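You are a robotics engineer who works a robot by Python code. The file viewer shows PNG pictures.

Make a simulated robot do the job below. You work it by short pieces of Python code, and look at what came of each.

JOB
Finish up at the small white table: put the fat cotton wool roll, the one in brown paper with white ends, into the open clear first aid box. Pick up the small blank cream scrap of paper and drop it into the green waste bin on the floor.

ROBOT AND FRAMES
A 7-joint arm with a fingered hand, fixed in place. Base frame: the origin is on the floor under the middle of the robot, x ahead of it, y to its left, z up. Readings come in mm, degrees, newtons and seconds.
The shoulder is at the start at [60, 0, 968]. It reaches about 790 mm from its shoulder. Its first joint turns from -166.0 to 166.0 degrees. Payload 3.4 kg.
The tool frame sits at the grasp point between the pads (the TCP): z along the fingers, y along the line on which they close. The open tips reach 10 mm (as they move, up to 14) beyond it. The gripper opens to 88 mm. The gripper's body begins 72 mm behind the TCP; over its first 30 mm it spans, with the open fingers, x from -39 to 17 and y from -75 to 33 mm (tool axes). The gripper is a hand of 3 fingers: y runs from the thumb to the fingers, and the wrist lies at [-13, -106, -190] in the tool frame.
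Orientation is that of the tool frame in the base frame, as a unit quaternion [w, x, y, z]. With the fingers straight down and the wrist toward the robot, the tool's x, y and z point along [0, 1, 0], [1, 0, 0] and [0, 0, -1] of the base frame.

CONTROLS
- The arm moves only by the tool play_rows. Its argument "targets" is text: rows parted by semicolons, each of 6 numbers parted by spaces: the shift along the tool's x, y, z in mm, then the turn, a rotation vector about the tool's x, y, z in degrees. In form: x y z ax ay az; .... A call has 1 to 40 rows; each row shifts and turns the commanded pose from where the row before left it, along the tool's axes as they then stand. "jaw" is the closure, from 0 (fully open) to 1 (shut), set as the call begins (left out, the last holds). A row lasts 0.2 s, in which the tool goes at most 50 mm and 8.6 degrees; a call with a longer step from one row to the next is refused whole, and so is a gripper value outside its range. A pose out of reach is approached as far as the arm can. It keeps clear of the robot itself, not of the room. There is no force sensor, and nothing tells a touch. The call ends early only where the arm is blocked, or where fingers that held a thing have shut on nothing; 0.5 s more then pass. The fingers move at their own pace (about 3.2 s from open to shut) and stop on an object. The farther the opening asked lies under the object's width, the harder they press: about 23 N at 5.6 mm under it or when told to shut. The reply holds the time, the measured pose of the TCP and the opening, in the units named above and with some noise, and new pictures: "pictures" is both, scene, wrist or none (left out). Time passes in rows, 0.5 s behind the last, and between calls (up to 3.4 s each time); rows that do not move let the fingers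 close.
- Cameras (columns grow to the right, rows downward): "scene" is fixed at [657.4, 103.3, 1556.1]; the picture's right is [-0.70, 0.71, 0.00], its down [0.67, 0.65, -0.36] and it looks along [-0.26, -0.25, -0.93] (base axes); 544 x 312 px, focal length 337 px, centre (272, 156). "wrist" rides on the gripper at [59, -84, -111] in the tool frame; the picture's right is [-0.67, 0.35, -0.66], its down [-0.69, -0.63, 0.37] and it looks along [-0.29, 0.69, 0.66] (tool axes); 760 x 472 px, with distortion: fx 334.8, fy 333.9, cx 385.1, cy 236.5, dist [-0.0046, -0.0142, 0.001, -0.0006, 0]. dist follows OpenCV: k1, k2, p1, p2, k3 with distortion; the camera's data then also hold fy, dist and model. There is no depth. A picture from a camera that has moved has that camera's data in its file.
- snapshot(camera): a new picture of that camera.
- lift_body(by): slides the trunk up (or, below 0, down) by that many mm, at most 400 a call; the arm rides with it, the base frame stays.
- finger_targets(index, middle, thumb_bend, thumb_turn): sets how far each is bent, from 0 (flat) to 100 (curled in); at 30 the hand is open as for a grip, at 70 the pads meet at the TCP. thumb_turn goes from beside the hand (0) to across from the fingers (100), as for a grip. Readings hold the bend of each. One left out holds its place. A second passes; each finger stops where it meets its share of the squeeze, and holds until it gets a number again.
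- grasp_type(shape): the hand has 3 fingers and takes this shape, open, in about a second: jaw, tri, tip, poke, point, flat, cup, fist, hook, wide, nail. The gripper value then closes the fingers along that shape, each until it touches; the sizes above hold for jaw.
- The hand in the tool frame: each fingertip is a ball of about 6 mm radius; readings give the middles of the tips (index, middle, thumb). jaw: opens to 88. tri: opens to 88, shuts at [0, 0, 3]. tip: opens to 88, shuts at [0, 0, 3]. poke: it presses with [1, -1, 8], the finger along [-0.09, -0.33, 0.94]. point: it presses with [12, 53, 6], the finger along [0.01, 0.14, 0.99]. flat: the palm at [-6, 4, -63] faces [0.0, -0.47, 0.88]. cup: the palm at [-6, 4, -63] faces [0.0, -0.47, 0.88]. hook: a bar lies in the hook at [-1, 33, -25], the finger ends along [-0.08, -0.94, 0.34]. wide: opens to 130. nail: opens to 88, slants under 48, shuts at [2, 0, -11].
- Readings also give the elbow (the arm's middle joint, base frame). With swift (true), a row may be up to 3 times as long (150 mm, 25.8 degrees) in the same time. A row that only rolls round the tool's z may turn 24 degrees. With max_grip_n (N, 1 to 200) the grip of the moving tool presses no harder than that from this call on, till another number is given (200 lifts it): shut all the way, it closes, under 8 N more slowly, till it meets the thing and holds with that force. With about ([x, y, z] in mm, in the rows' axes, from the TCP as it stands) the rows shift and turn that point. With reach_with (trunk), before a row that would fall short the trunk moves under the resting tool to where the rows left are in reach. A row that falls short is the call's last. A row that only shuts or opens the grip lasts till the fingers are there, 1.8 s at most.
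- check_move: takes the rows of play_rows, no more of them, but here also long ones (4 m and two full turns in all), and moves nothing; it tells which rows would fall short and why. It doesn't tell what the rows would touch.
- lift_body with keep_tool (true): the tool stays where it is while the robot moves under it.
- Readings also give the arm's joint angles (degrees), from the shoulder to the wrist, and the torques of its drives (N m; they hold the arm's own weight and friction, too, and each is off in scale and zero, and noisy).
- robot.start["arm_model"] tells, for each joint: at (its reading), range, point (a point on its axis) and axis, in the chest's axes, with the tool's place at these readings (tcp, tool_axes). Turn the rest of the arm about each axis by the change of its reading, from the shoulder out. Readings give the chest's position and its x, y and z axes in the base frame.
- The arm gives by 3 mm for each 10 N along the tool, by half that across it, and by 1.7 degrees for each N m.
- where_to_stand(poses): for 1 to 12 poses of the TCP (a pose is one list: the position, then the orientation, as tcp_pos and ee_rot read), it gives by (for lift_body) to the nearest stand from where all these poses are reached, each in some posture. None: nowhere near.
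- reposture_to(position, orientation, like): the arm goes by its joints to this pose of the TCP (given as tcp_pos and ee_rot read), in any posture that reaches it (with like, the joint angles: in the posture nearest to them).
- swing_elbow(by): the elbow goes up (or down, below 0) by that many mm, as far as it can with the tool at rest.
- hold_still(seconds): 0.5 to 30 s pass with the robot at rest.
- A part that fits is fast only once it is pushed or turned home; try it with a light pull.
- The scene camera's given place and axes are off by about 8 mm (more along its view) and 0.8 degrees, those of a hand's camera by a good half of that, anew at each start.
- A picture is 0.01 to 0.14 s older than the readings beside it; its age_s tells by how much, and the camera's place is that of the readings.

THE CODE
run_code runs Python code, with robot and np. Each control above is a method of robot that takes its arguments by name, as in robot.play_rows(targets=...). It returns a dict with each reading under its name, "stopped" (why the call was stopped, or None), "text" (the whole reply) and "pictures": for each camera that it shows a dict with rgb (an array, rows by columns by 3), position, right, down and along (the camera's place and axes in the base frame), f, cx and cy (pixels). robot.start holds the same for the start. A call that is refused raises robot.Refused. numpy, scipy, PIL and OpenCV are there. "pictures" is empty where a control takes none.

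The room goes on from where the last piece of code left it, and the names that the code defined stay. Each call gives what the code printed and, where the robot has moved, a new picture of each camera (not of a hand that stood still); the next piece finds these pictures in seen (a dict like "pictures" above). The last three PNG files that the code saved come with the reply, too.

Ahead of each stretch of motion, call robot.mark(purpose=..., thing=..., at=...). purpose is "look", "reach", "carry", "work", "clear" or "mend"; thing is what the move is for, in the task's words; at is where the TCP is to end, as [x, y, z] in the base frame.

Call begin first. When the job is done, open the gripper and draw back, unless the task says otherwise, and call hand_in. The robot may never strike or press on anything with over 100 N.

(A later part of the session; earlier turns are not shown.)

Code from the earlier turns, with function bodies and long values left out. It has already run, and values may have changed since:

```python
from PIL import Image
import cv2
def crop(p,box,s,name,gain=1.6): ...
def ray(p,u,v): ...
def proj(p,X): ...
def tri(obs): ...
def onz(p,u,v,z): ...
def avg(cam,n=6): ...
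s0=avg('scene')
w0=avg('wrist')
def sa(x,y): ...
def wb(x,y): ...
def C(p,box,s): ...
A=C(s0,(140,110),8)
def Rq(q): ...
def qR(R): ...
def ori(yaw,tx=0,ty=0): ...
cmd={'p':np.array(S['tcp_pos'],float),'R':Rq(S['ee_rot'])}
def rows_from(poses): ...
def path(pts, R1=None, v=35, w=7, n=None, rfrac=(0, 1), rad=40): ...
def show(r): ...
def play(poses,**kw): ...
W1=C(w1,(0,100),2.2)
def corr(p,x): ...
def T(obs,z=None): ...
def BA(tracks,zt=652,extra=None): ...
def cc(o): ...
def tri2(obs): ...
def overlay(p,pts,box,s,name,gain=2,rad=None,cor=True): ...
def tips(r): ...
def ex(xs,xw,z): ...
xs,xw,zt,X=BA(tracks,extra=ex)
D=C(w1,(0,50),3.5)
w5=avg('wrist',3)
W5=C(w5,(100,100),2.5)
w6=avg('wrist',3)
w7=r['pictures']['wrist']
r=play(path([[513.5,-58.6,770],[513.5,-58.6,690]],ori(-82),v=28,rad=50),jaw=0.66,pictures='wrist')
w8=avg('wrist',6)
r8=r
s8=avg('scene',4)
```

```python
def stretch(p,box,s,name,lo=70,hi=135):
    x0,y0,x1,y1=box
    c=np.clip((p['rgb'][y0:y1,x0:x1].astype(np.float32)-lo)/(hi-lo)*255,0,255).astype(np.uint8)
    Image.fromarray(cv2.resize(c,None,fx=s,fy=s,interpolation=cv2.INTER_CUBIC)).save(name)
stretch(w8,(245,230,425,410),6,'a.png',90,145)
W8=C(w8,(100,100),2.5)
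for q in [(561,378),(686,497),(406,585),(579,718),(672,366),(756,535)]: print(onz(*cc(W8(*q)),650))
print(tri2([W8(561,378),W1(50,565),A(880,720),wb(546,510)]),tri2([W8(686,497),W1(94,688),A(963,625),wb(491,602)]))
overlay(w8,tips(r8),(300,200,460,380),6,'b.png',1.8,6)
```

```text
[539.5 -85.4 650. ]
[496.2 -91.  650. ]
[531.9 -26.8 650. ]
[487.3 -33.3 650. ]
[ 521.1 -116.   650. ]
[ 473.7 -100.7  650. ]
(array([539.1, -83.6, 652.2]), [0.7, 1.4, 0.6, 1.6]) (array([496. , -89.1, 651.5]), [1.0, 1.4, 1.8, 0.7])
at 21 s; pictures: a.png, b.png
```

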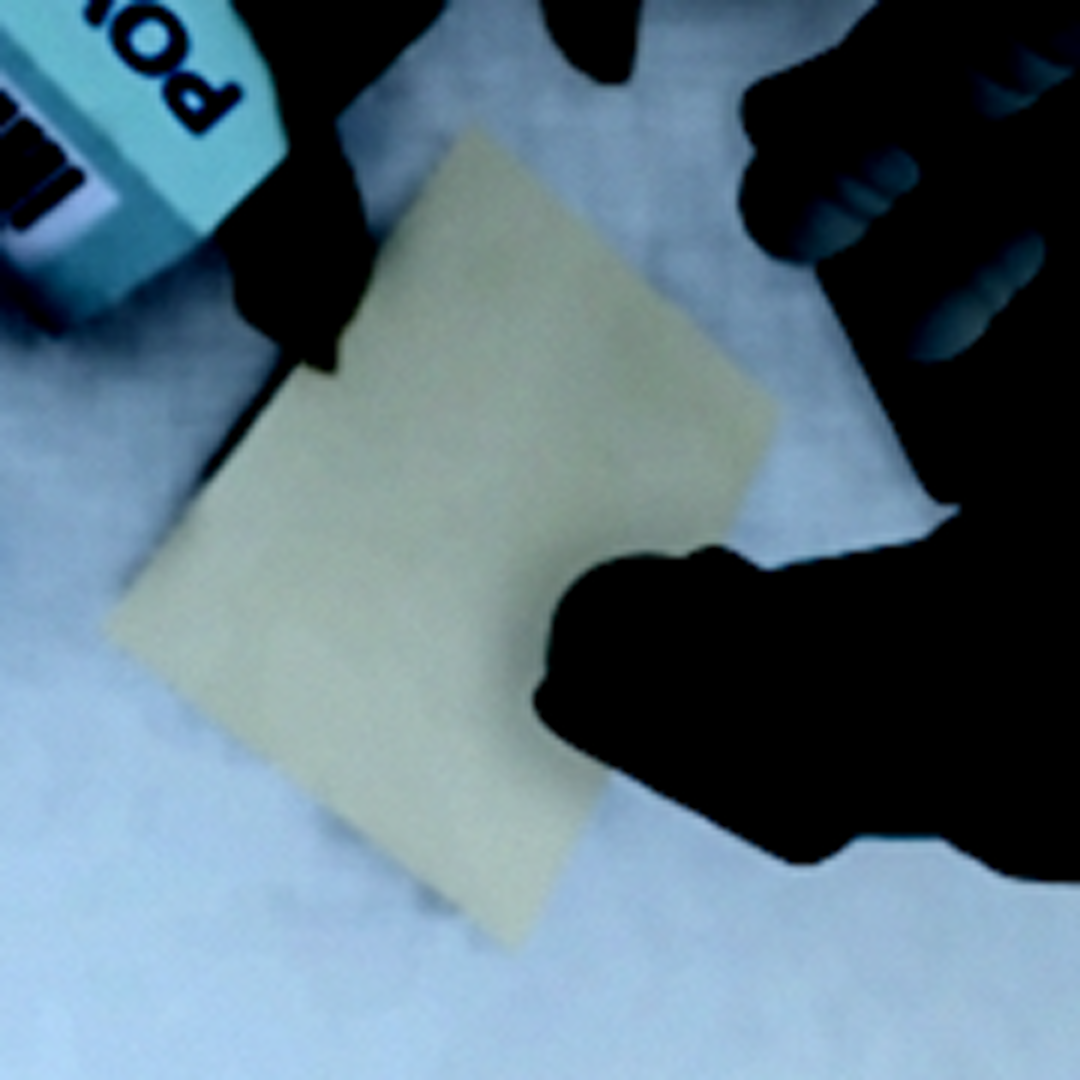

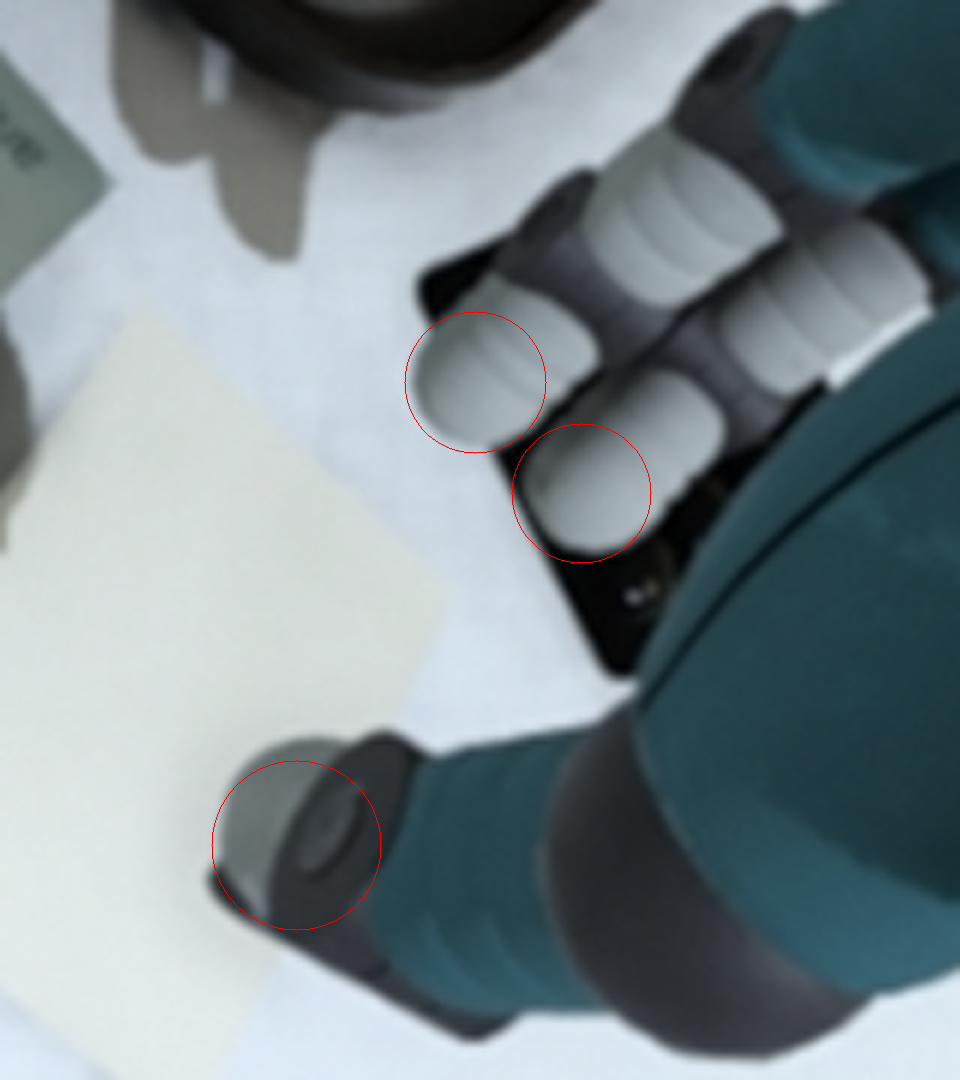

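```python
r=play(path([[514.7,-60,657.7]],v=10),pictures='wrist');w9=avg('wrist',4);r9=r
crop(w9,(270,200,470,380),6,'a.png',1.9)
```

```text
stopped None
t 22.0
tcp_pos [514.2, -60.4, 659.7]
ee_rot [0.001, 0.998, 0.069, -0.001]
opening 29.6
shape jaw
bend [57.0, 56.0, 56.0, 100.0]
fingertips [[4.7, 20.9, 2.7], [-9.1, 20.3, 2.7], [-0.6, -21.3, 3.5]]
joint angles [-18.8, 56.0, -16.2, 92.4, -38.3, 40.6, 122.7]
joint torques [-0.23, -9.6, -1.75, -1.97, -0.03, 0.0, 0.01]
elbow [285.1, 66.6, 1084.7]
chest position [0.3, 1.5, 967.8]
at 22 s; pictures: scene, wrist, a.png
```

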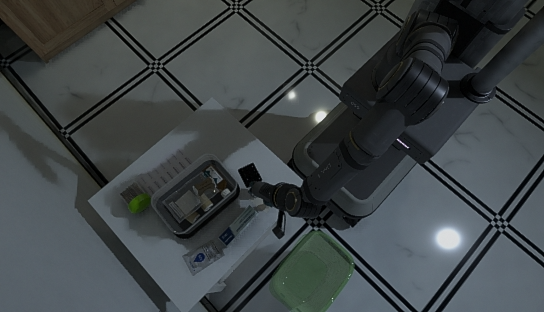

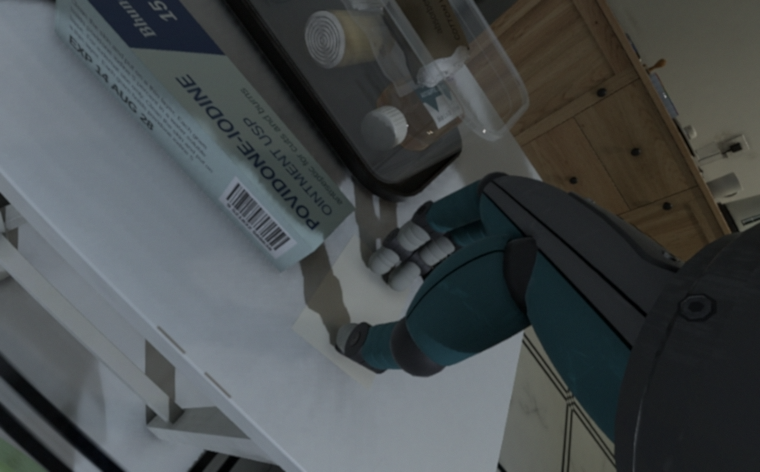

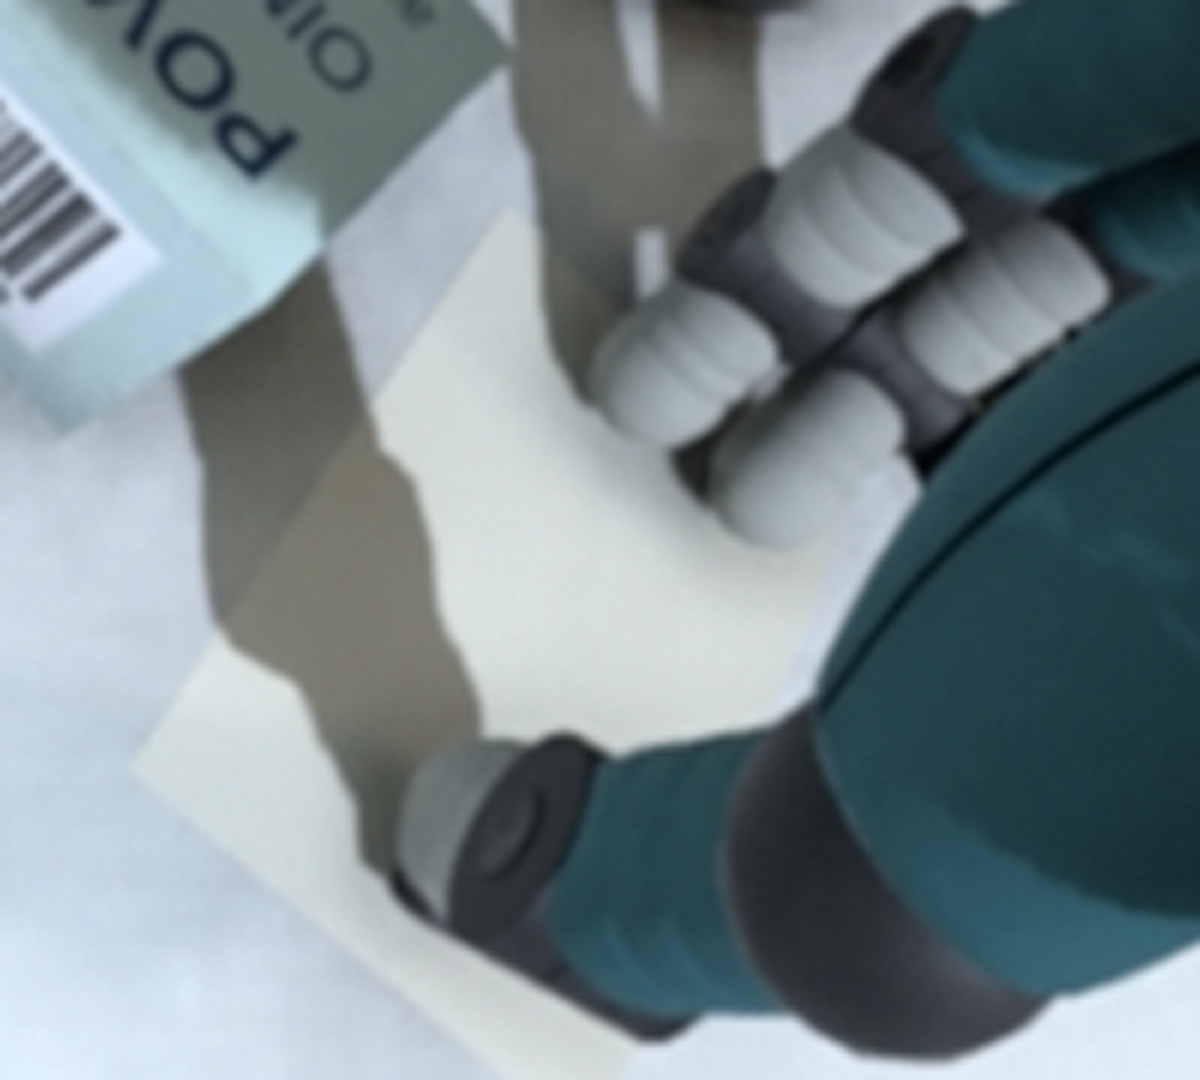

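```python
P=np.array([514.7,-60,657.2]);Q=ori(-82,1.5)
r=play([(P,Q)]*7,jaw=1,max_grip_n=15,pictures='wrist');w10=avg('wrist',4);r10=r
crop(w10,(270,200,470,380),6,'a.png',1.9)
```

```text
stopped None
t 23.9
tcp_pos [515.3, -59.7, 661.1]
ee_rot [-0.012, 0.998, 0.068, 0.0]
opening 0.0
shape jaw
bend [69.0, 71.0, 70.0, 100.0]
fingertips [[4.0, 2.7, 3.6], [-8.9, 2.3, 5.0], [0.1, -6.8, 3.3]]
joint angles [-17.3, 55.3, -15.4, 92.5, -37.5, 39.8, 121.2]
joint torques [0.3, -8.61, -1.31, -1.38, 0.08, 0.13, 0.02]
elbow [285.2, 60.8, 1087.7]
chest position [0.1, 1.6, 967.7]
at 24 s; pictures: scene, wrist, a.png
```

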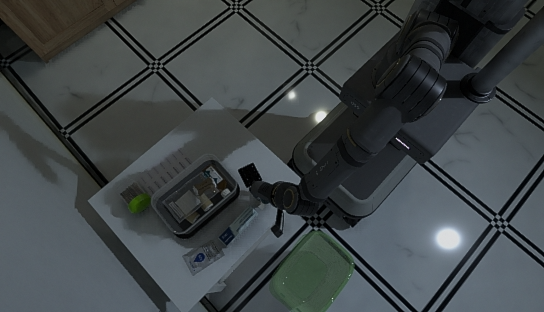

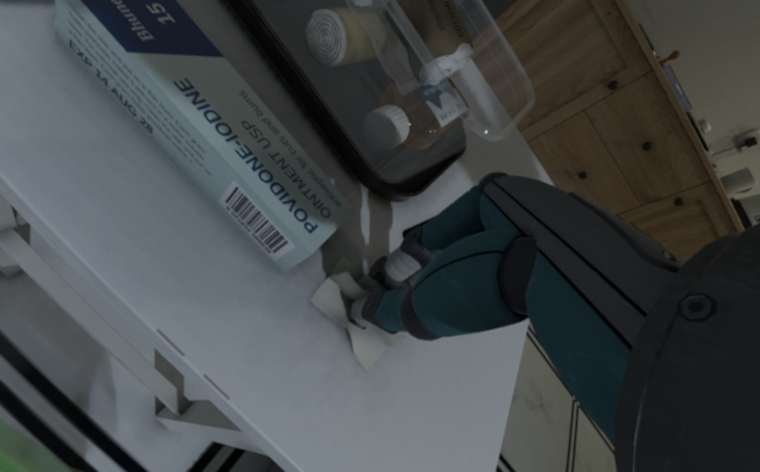

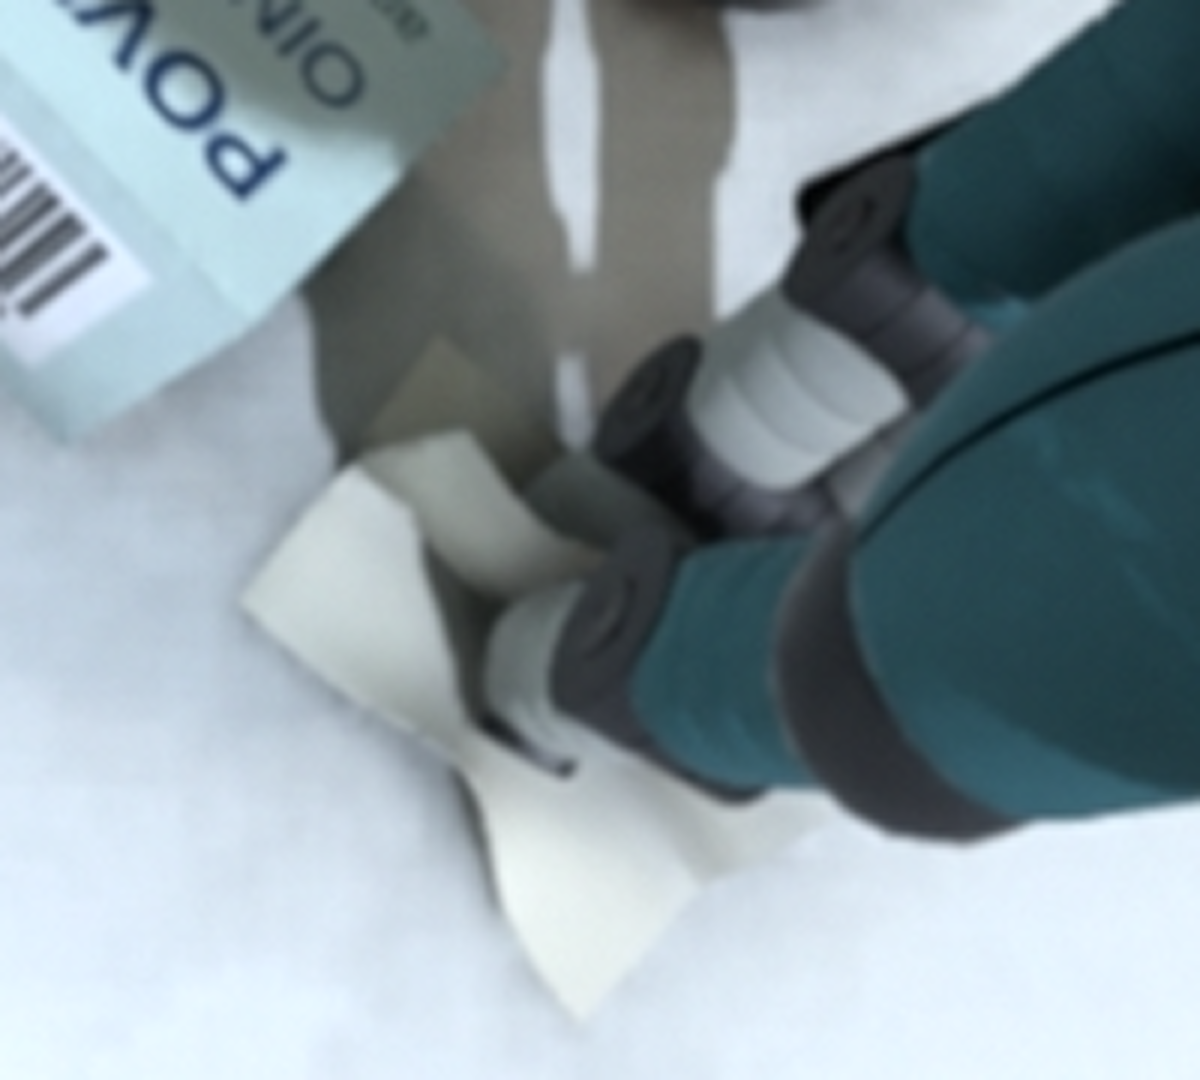

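```python
def ortho(p,z,xr=(340,740),yr=(-30,370),s=1.0):
    q=corr(p,xw if 'dist' in p else xs)
    xs_,ys_=np.meshgrid(np.arange(xr[0],xr[1],1/s),np.arange(yr[1],yr[0],-1/s))
    d=np.stack([xs_,ys_,np.full_like(xs_,z)],-1)-q['position']
    a=d@q['along'];x=d@q['right']/a;y=d@q['down']/a
    if 'dist' in q:
        r2_=x*x+y*y;k=1+q['dist'][0]*r2_+q['dist'][1]*r2_**2;x=x*k;y=y*k
    return np.clip(cv2.remap(p['rgb'].astype(np.float32),(q['cx']+q['f']*x).astype(np.float32),(q['cy']+q.get('fy',q['f'])*y).astype(np.float32),cv2.INTER_LINEAR)*2,0,255).astype(np.uint8)
ims=[]
for z in (230,270,310):
    col=[]
    for p in (s0,w0):
        im=ortho(p,z).copy()
        for g in range(400,740,100): im[:,g-340]=(255,0,0)
        for g in range(0,370,100): im[370-g,:]=(255,0,0)
        col.append(im)
    ims.append(np.vstack(col))
Image.fromarray(np.hstack(ims)).save('a.png')
for yaw in (-60,-30,0):
  for z in (400,330,280):
    print(yaw,z,robot.where_to_stand(poses=[[530,190,z]+qR(ori(yaw))])['text'])
```

```text
-60 400 by: -400.0
-60 330 by: -400.0
-60 280 by: -400.0
-30 400 by: -300.0
-30 330 by: -300.0
-30 280 by: -400.0
0 400 by: -200.0
0 330 by: -300.0
0 280 by: -300.0
at 24 s; pictures: scene, wrist, a.png
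```

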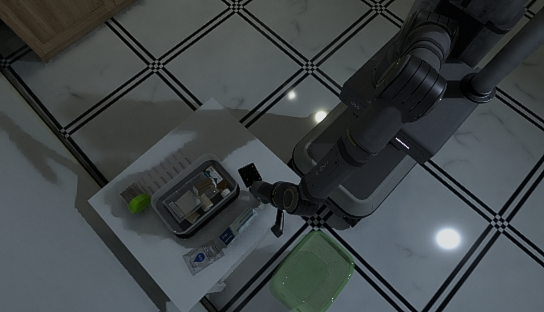

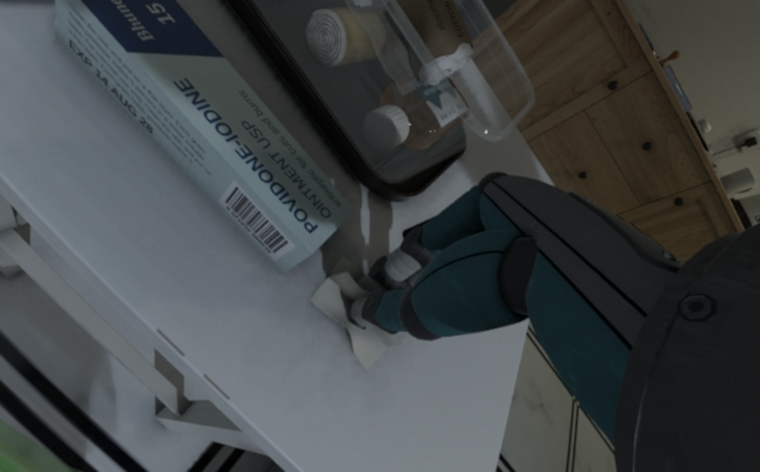

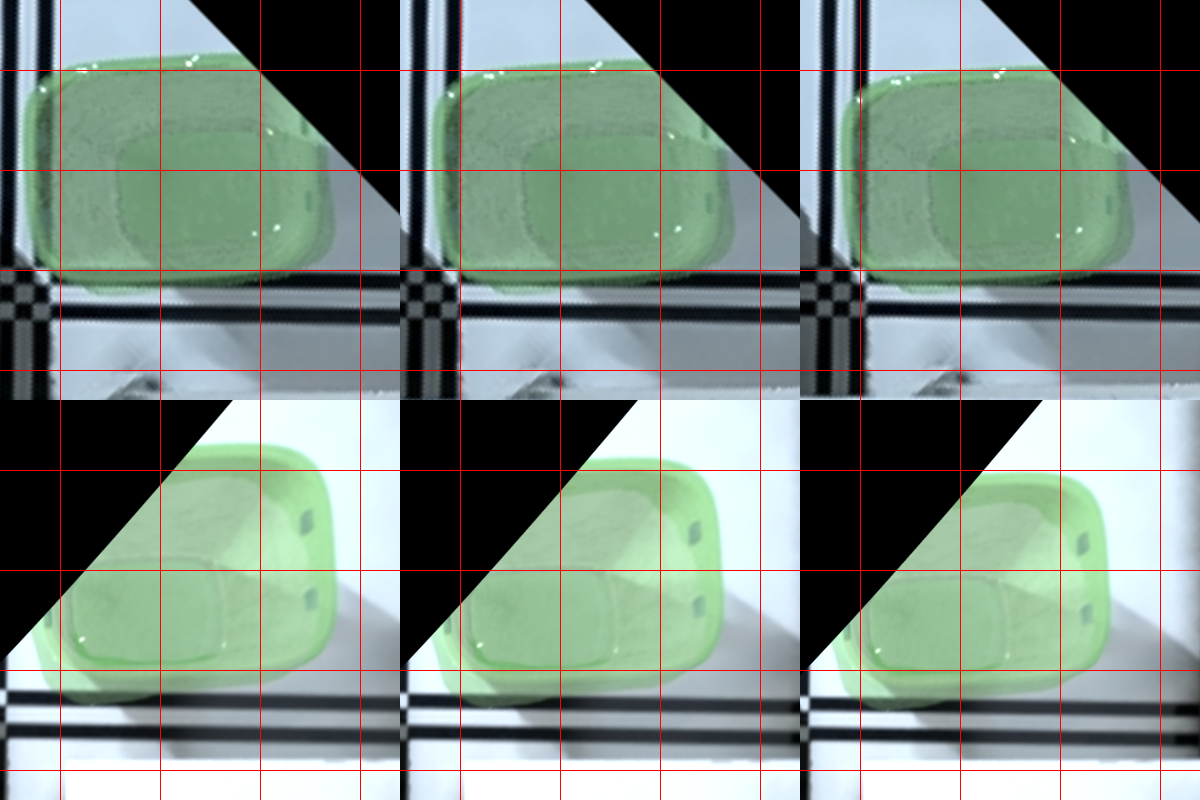

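```python
robot.mark(purpose='carry',thing='blank cream scrap of paper',at=[518,195,280])
r=play(path([[513,-55,712]],v=16),pictures='wrist');w11=avg('wrist',3)
crop(w11,(270,200,470,380),6,'a.png',1.9)
pp=path([[515,50,720],[518,195,680]],ori(-55),v=30)
print(robot.check_move(targets=rows_from(pp))['text'])
```

```text
stopped None
t 25.7
tcp_pos [514.9, -55.2, 712.9]
ee_rot [-0.012, 0.998, 0.068, -0.002]
opening 0.0
shape jaw
bend [70.0, 71.0, 70.0, 100.0]
fingertips [[6.1, 1.1, 3.5], [-8.8, 2.4, 3.9], [-2.3, 0.0, 2.0]]
joint angles [-16.8, 46.3, -13.7, 96.0, -37.9, 44.9, 118.2]
joint torques [0.18, -10.91, -1.48, -3.82, -0.21, 0.2, 0.02]
elbow [266.0, 51.1, 1125.6]
chest position [0.4, 1.4, 968.2]
every row is in reach
fingertips at the last pose, as now bent (base frame): [[523.0, 198.0, 677.0], [511.0, 187.0, 676.0], [515.0, 196.0, 679.0]]
at 26 s; pictures: scene, wrist, a.png
```

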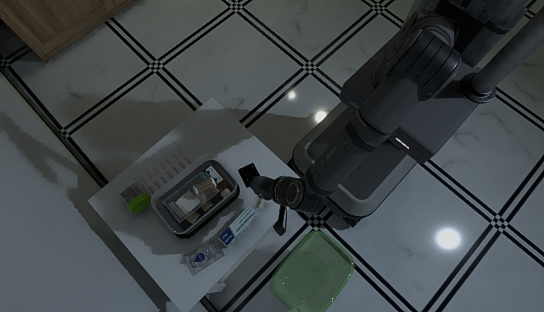

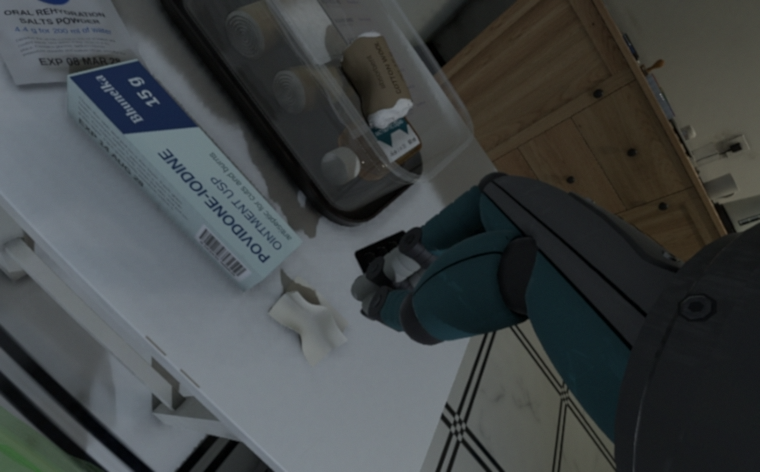

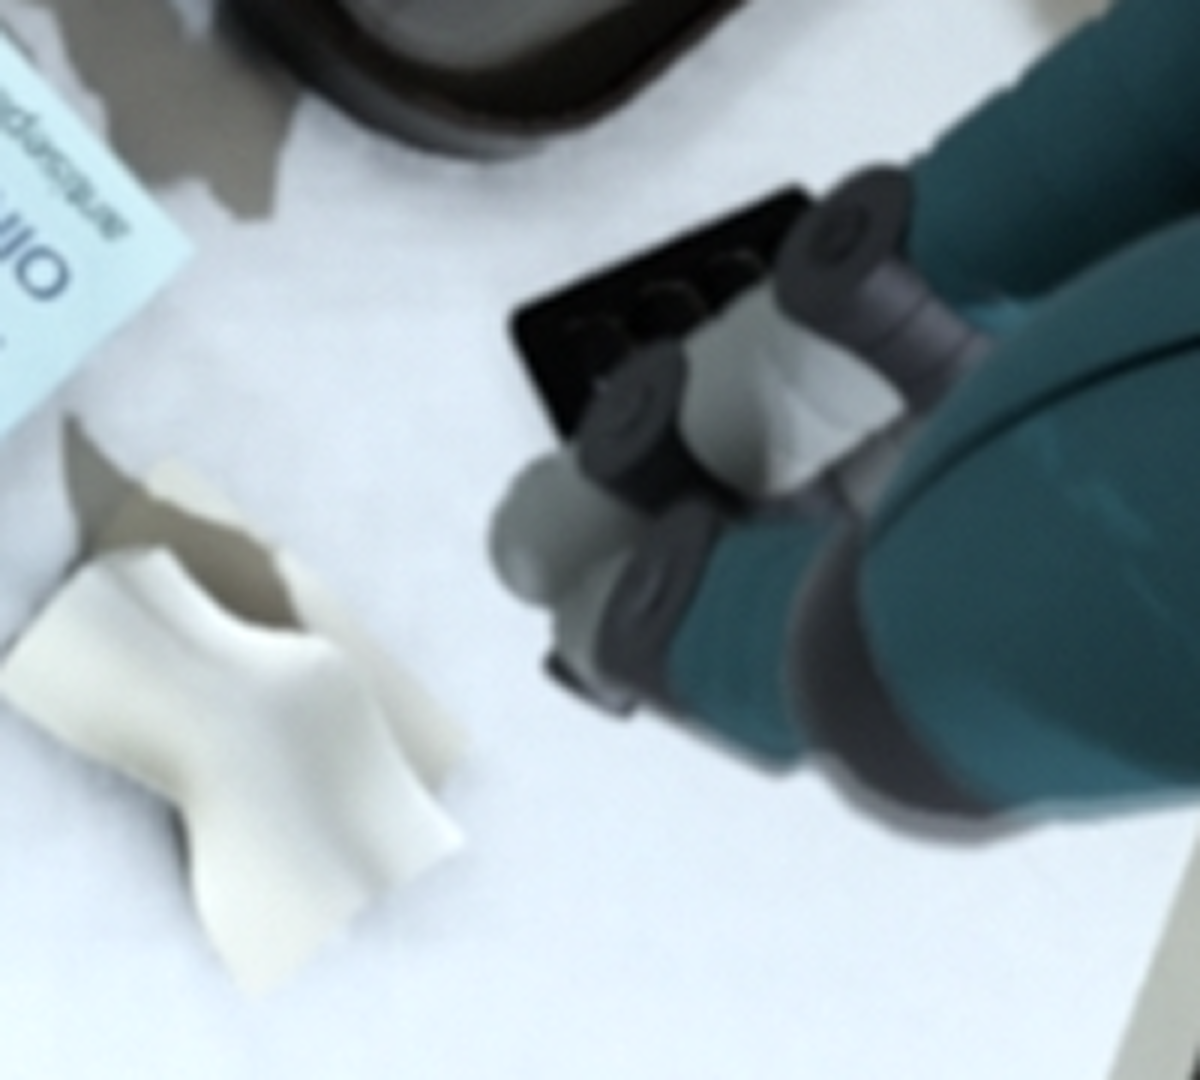

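```python
robot.mark(purpose='mend',thing='blank cream scrap of paper',at=[514,-60,660])
r=robot.grasp_type(shape='tip');show(r);r12=r
w12=avg('wrist',5);s12=avg('scene',5)
crop(w12,(240,230,420,390),6,'a.png',1.8)
crop(s12,(235,175,295,225),14,'b.png',1.7)
crop(w12,(100,100,560,472),2.5,'c.png',1.9)
Z=C(w11,(270,200),6)
for z in (650,656,662,668):
    print(z,[onz(*cc(Z(*q)),z)[:2] for q in [(165,548),(335,640),(465,845),(0,680),(255,1000),(165,460),(470,745)]])
```

```text
stopped None
t 27.4
tcp_pos [514.9, -55.3, 712.7]
ee_rot [-0.012, 0.998, 0.068, -0.002]
opening 78.0
shape tip
bend [33.0, 92.0, 35.0, 100.0]
fingertips [[2.6, 46.1, 2.2], [-9.1, -2.9, -37.6], [-2.7, -48.9, 0.9]]
joint angles [-16.8, 46.3, -13.7, 96.0, -37.9, 44.9, 118.2]
joint torques [0.14, -11.22, -1.55, -3.68, -0.25, 0.17, 0.02]
elbow [266.0, 51.1, 1125.6]
chest position [0.4, 1.4, 968.2]
650 [array([531.3, -62.2]), array([511.9, -69.5]), array([486.7, -65.1]), array([533.6, -41.1]), array([494.8, -38.1]), array([537.7, -68.6]), array([493. , -73.3])]
656 [array([532.3, -58.9]), array([513.5, -66.1]), array([489.2, -61.7]), array([534.5, -38.6]), array([497. , -35.7]), array([538.5, -65.2]), array([495.2, -69.7])]
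662 [array([533.3, -55.7]), array([515.2, -62.6]), array([491.7, -58.4]), array([535.4, -36. ]), array([499.2, -33.2]), array([539.3, -61.7]), array([497.5, -66.1])]
668 [array([534.3, -52.5]), array([516.8, -59.1]), array([494.1, -55.1]), array([536.3, -33.5]), array([501.4, -30.8]), array([540. , -58.3]), array([499.8, -62.5])]
at 28 s; pictures: scene, wrist, a.png, b.png, c.png
```

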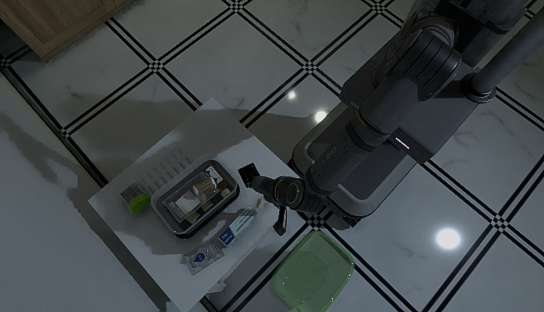

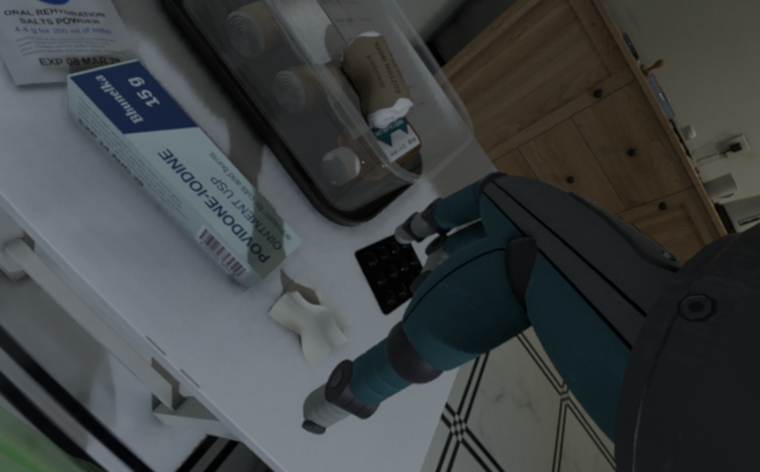

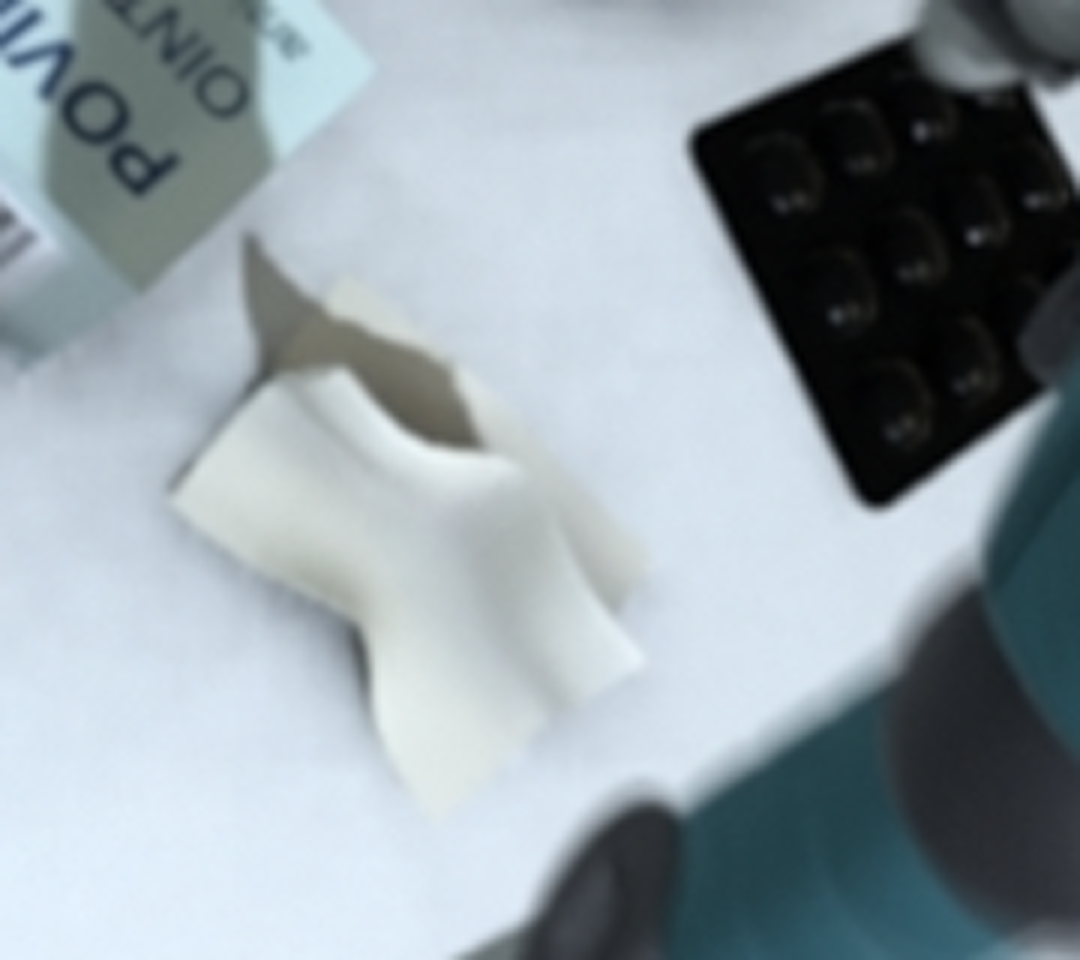

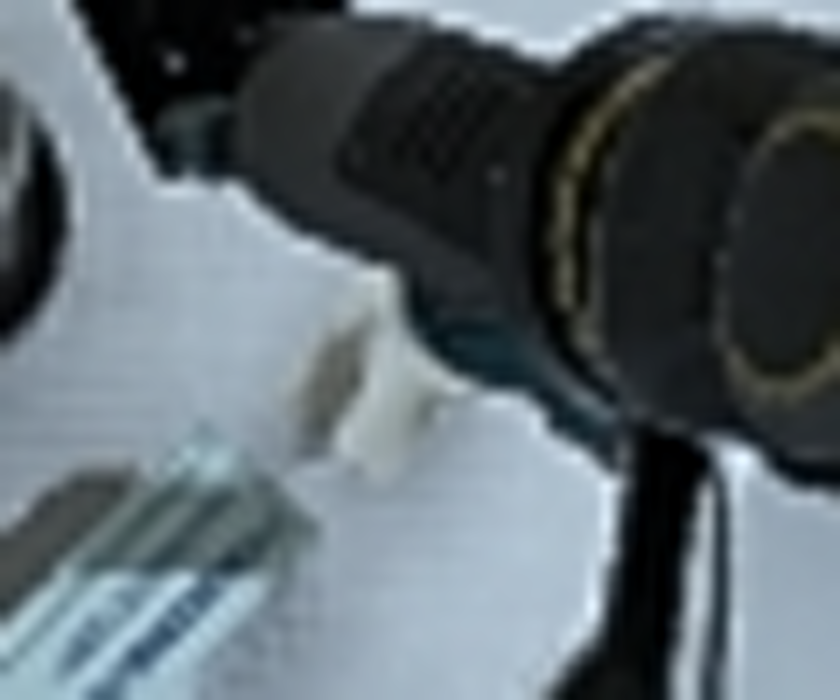

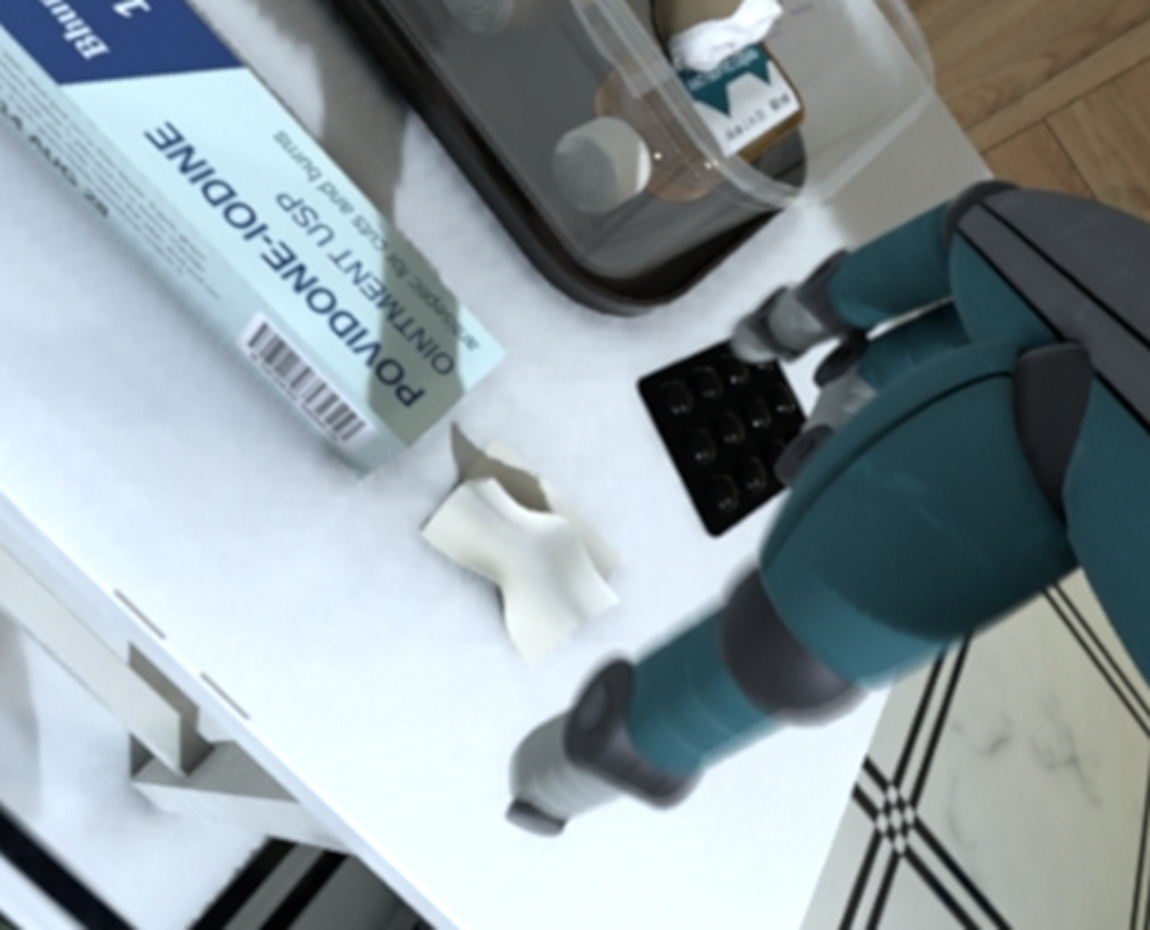

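```python
robot.mark(purpose='mend',thing='blank cream scrap of paper',at=[515,-56.5,661])
r=play(path([[514.5,-56.5,660.5]],ori(-85,1.5),n=9),jaw=0.68,max_grip_n=4,pictures='wrist');w13=avg('wrist',4);r13=r
crop(w13,(270,210,470,390),6,'a.png',1.9)
```

```text
stopped None
t 30.0
tcp_pos [514.4, -55.0, 662.6]
ee_rot [-0.012, 0.999, 0.044, -0.002]
opening 29.8
shape tip
bend [57.0, 93.0, 56.0, 100.0]
fingertips [[0.2, 20.2, 2.9], [-7.9, -3.7, -39.9], [0.0, -20.7, 2.5]]
joint angles [-17.1, 55.5, -14.2, 91.3, -36.6, 42.9, 122.7]
joint torques [-0.23, -11.07, -2.01, -3.27, -0.24, 0.08, 0.07]
elbow [287.8, 61.2, 1090.4]
chest position [0.4, 1.5, 968.2]
at 30 s; pictures: scene, wrist, a.png
```

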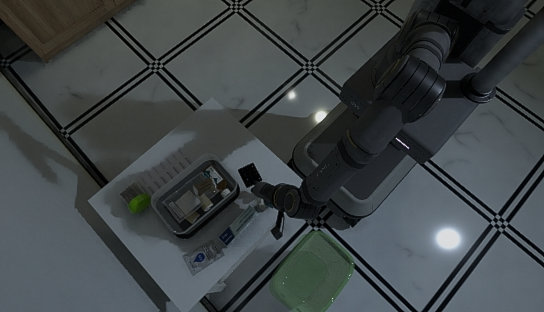

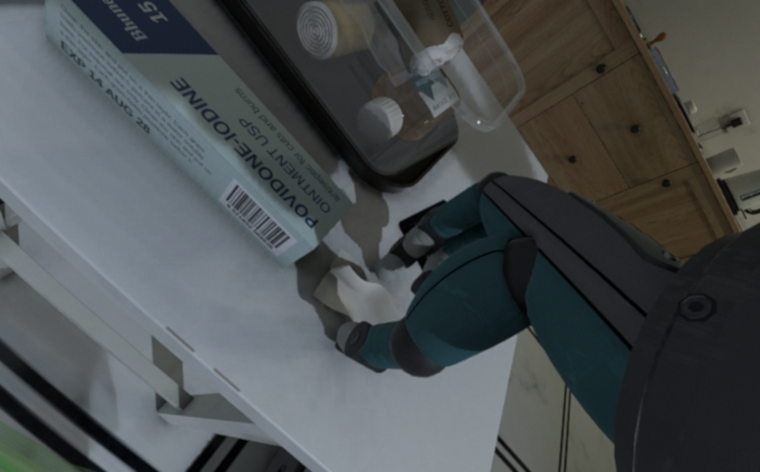

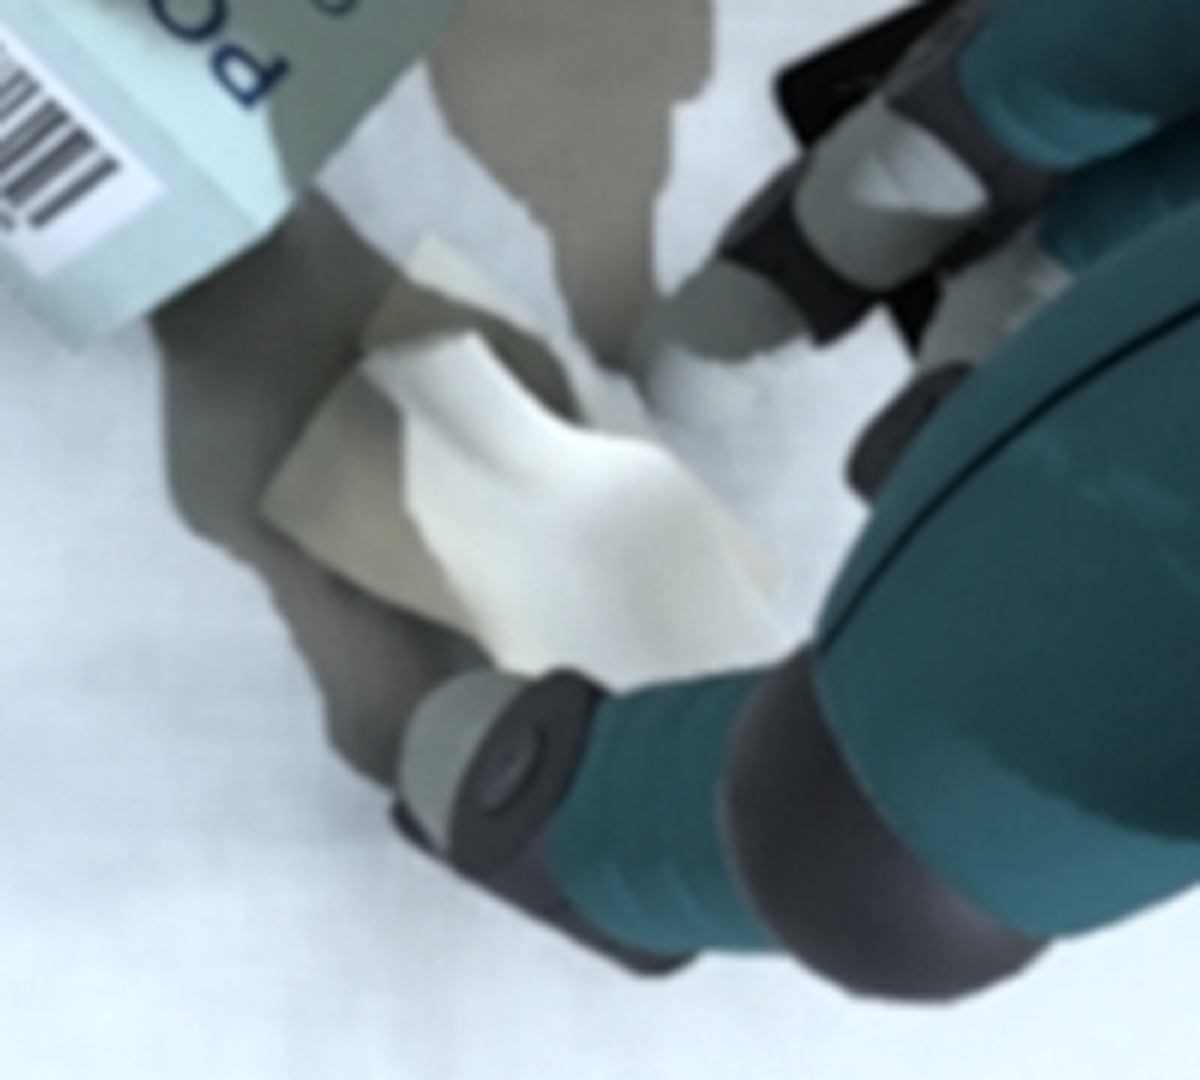

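```python
Z3=C(w13,(270,210),6)
print(tri2([Z(165,548),Z3(473,332)]),tri2([Z(335,640),Z3(655,445)]))
P=np.array([514.5,-57,659.0]);Q=ori(-85,1.5)
r=play([(P,Q)]*9,jaw=1,max_grip_n=4,pictures='wrist');w14=avg('wrist',3);r14=r
crop(w14,(270,210,470,390),6,'a.png',1.9)
```

```text
(array([533.8, -51.2, 669.6]), [0.9, 0.9]) (array([515.3, -60.3, 665. ]), [0.9, 0.9])
stopped None
t 31.8
tcp_pos [513.6, -56.2, 662.6]
ee_rot [-0.012, 0.999, 0.044, -0.002]
opening 8.4
shape tip
bend [65.0, 98.0, 65.0, 100.0]
fingertips [[-0.2, 9.7, 4.4], [-7.2, -2.0, -45.2], [-1.8, -12.4, 2.4]]
joint angles [-16.9, 55.5, -14.2, 91.3, -36.6, 42.7, 122.6]
joint torques [0.28, -10.28, -1.42, -3.13, -0.1, 0.02, 0.03]
elbow [283.9, 57.3, 1090.6]
chest position [0.1, 1.5, 968.2]
at 32 s; pictures: scene, wrist, a.png
```

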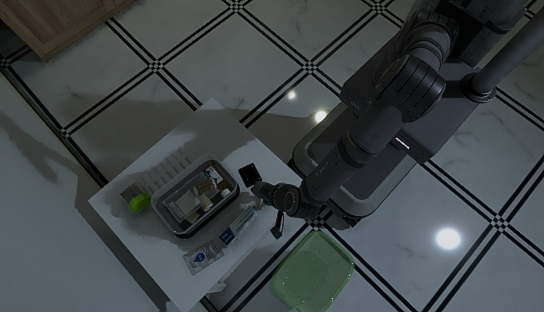

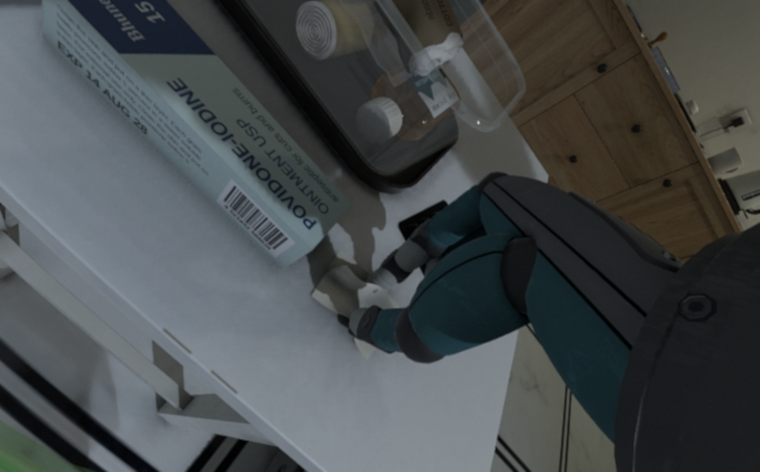

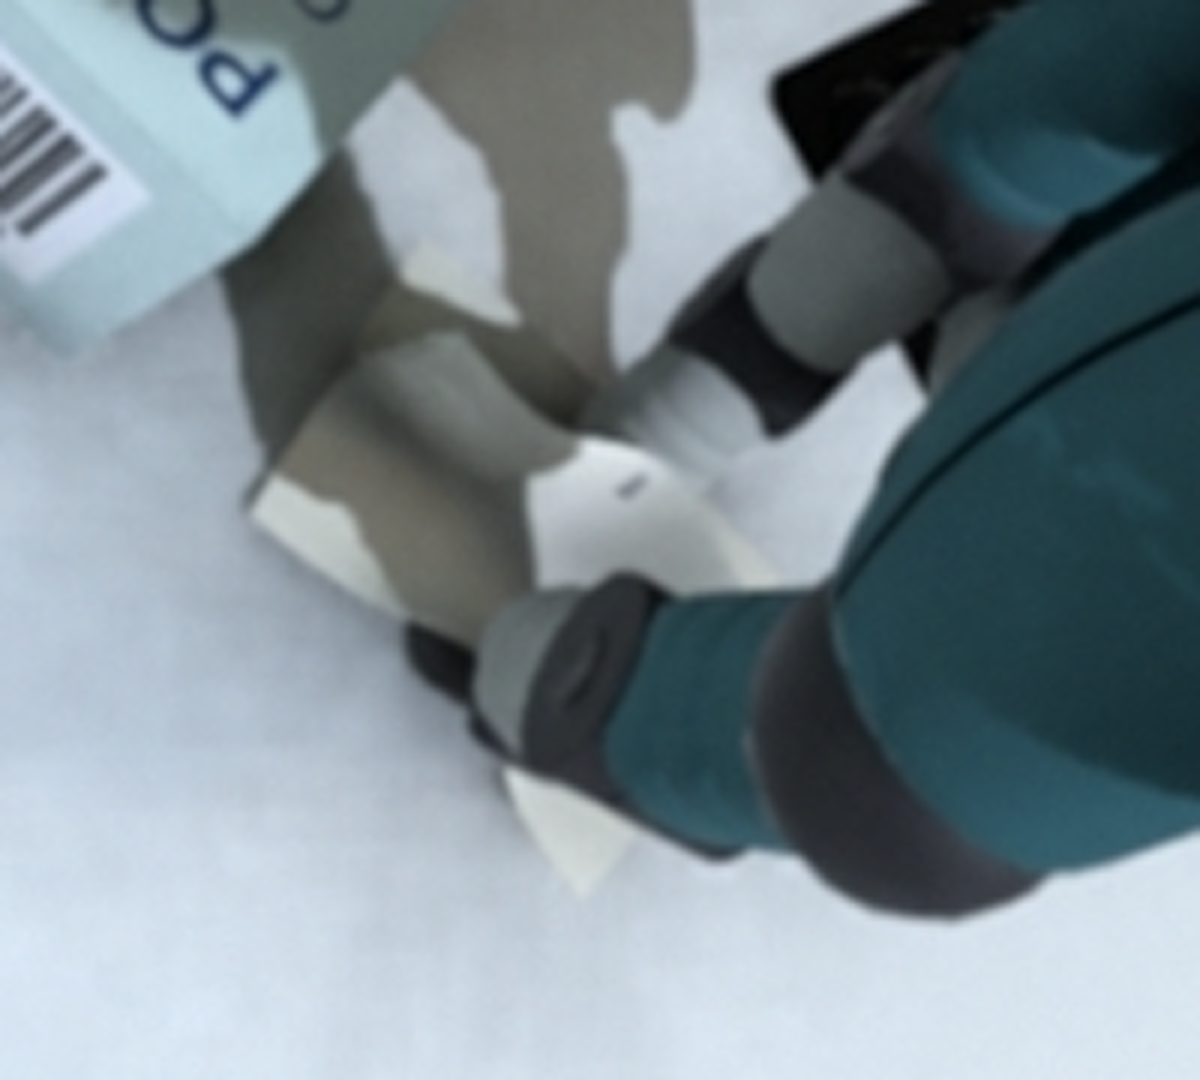

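```python
r=robot.hold_still(seconds=1.2);show(r);w15=avg('wrist',3);r15=r
crop(w15,(270,210,470,390),6,'a.png',1.9)
```

```text
stopped None
t 33.0
tcp_pos [513.6, -56.3, 662.5]
ee_rot [-0.012, 0.999, 0.044, -0.002]
opening 8.4
shape tip
bend [65.0, 98.0, 65.0, 100.0]
fingertips [[-0.2, 9.7, 4.4], [-6.6, -2.4, -46.2], [-0.8, -12.0, 1.5]]
joint angles [-16.9, 55.5, -14.2, 91.3, -36.6, 42.7, 122.6]
joint torques [0.18, -10.21, -1.55, -2.75, -0.14, 0.05, 0.02]
elbow [283.9, 57.3, 1090.6]
chest position [0.1, 1.5, 968.2]
at 33 s; pictures: scene, wrist, a.png
```

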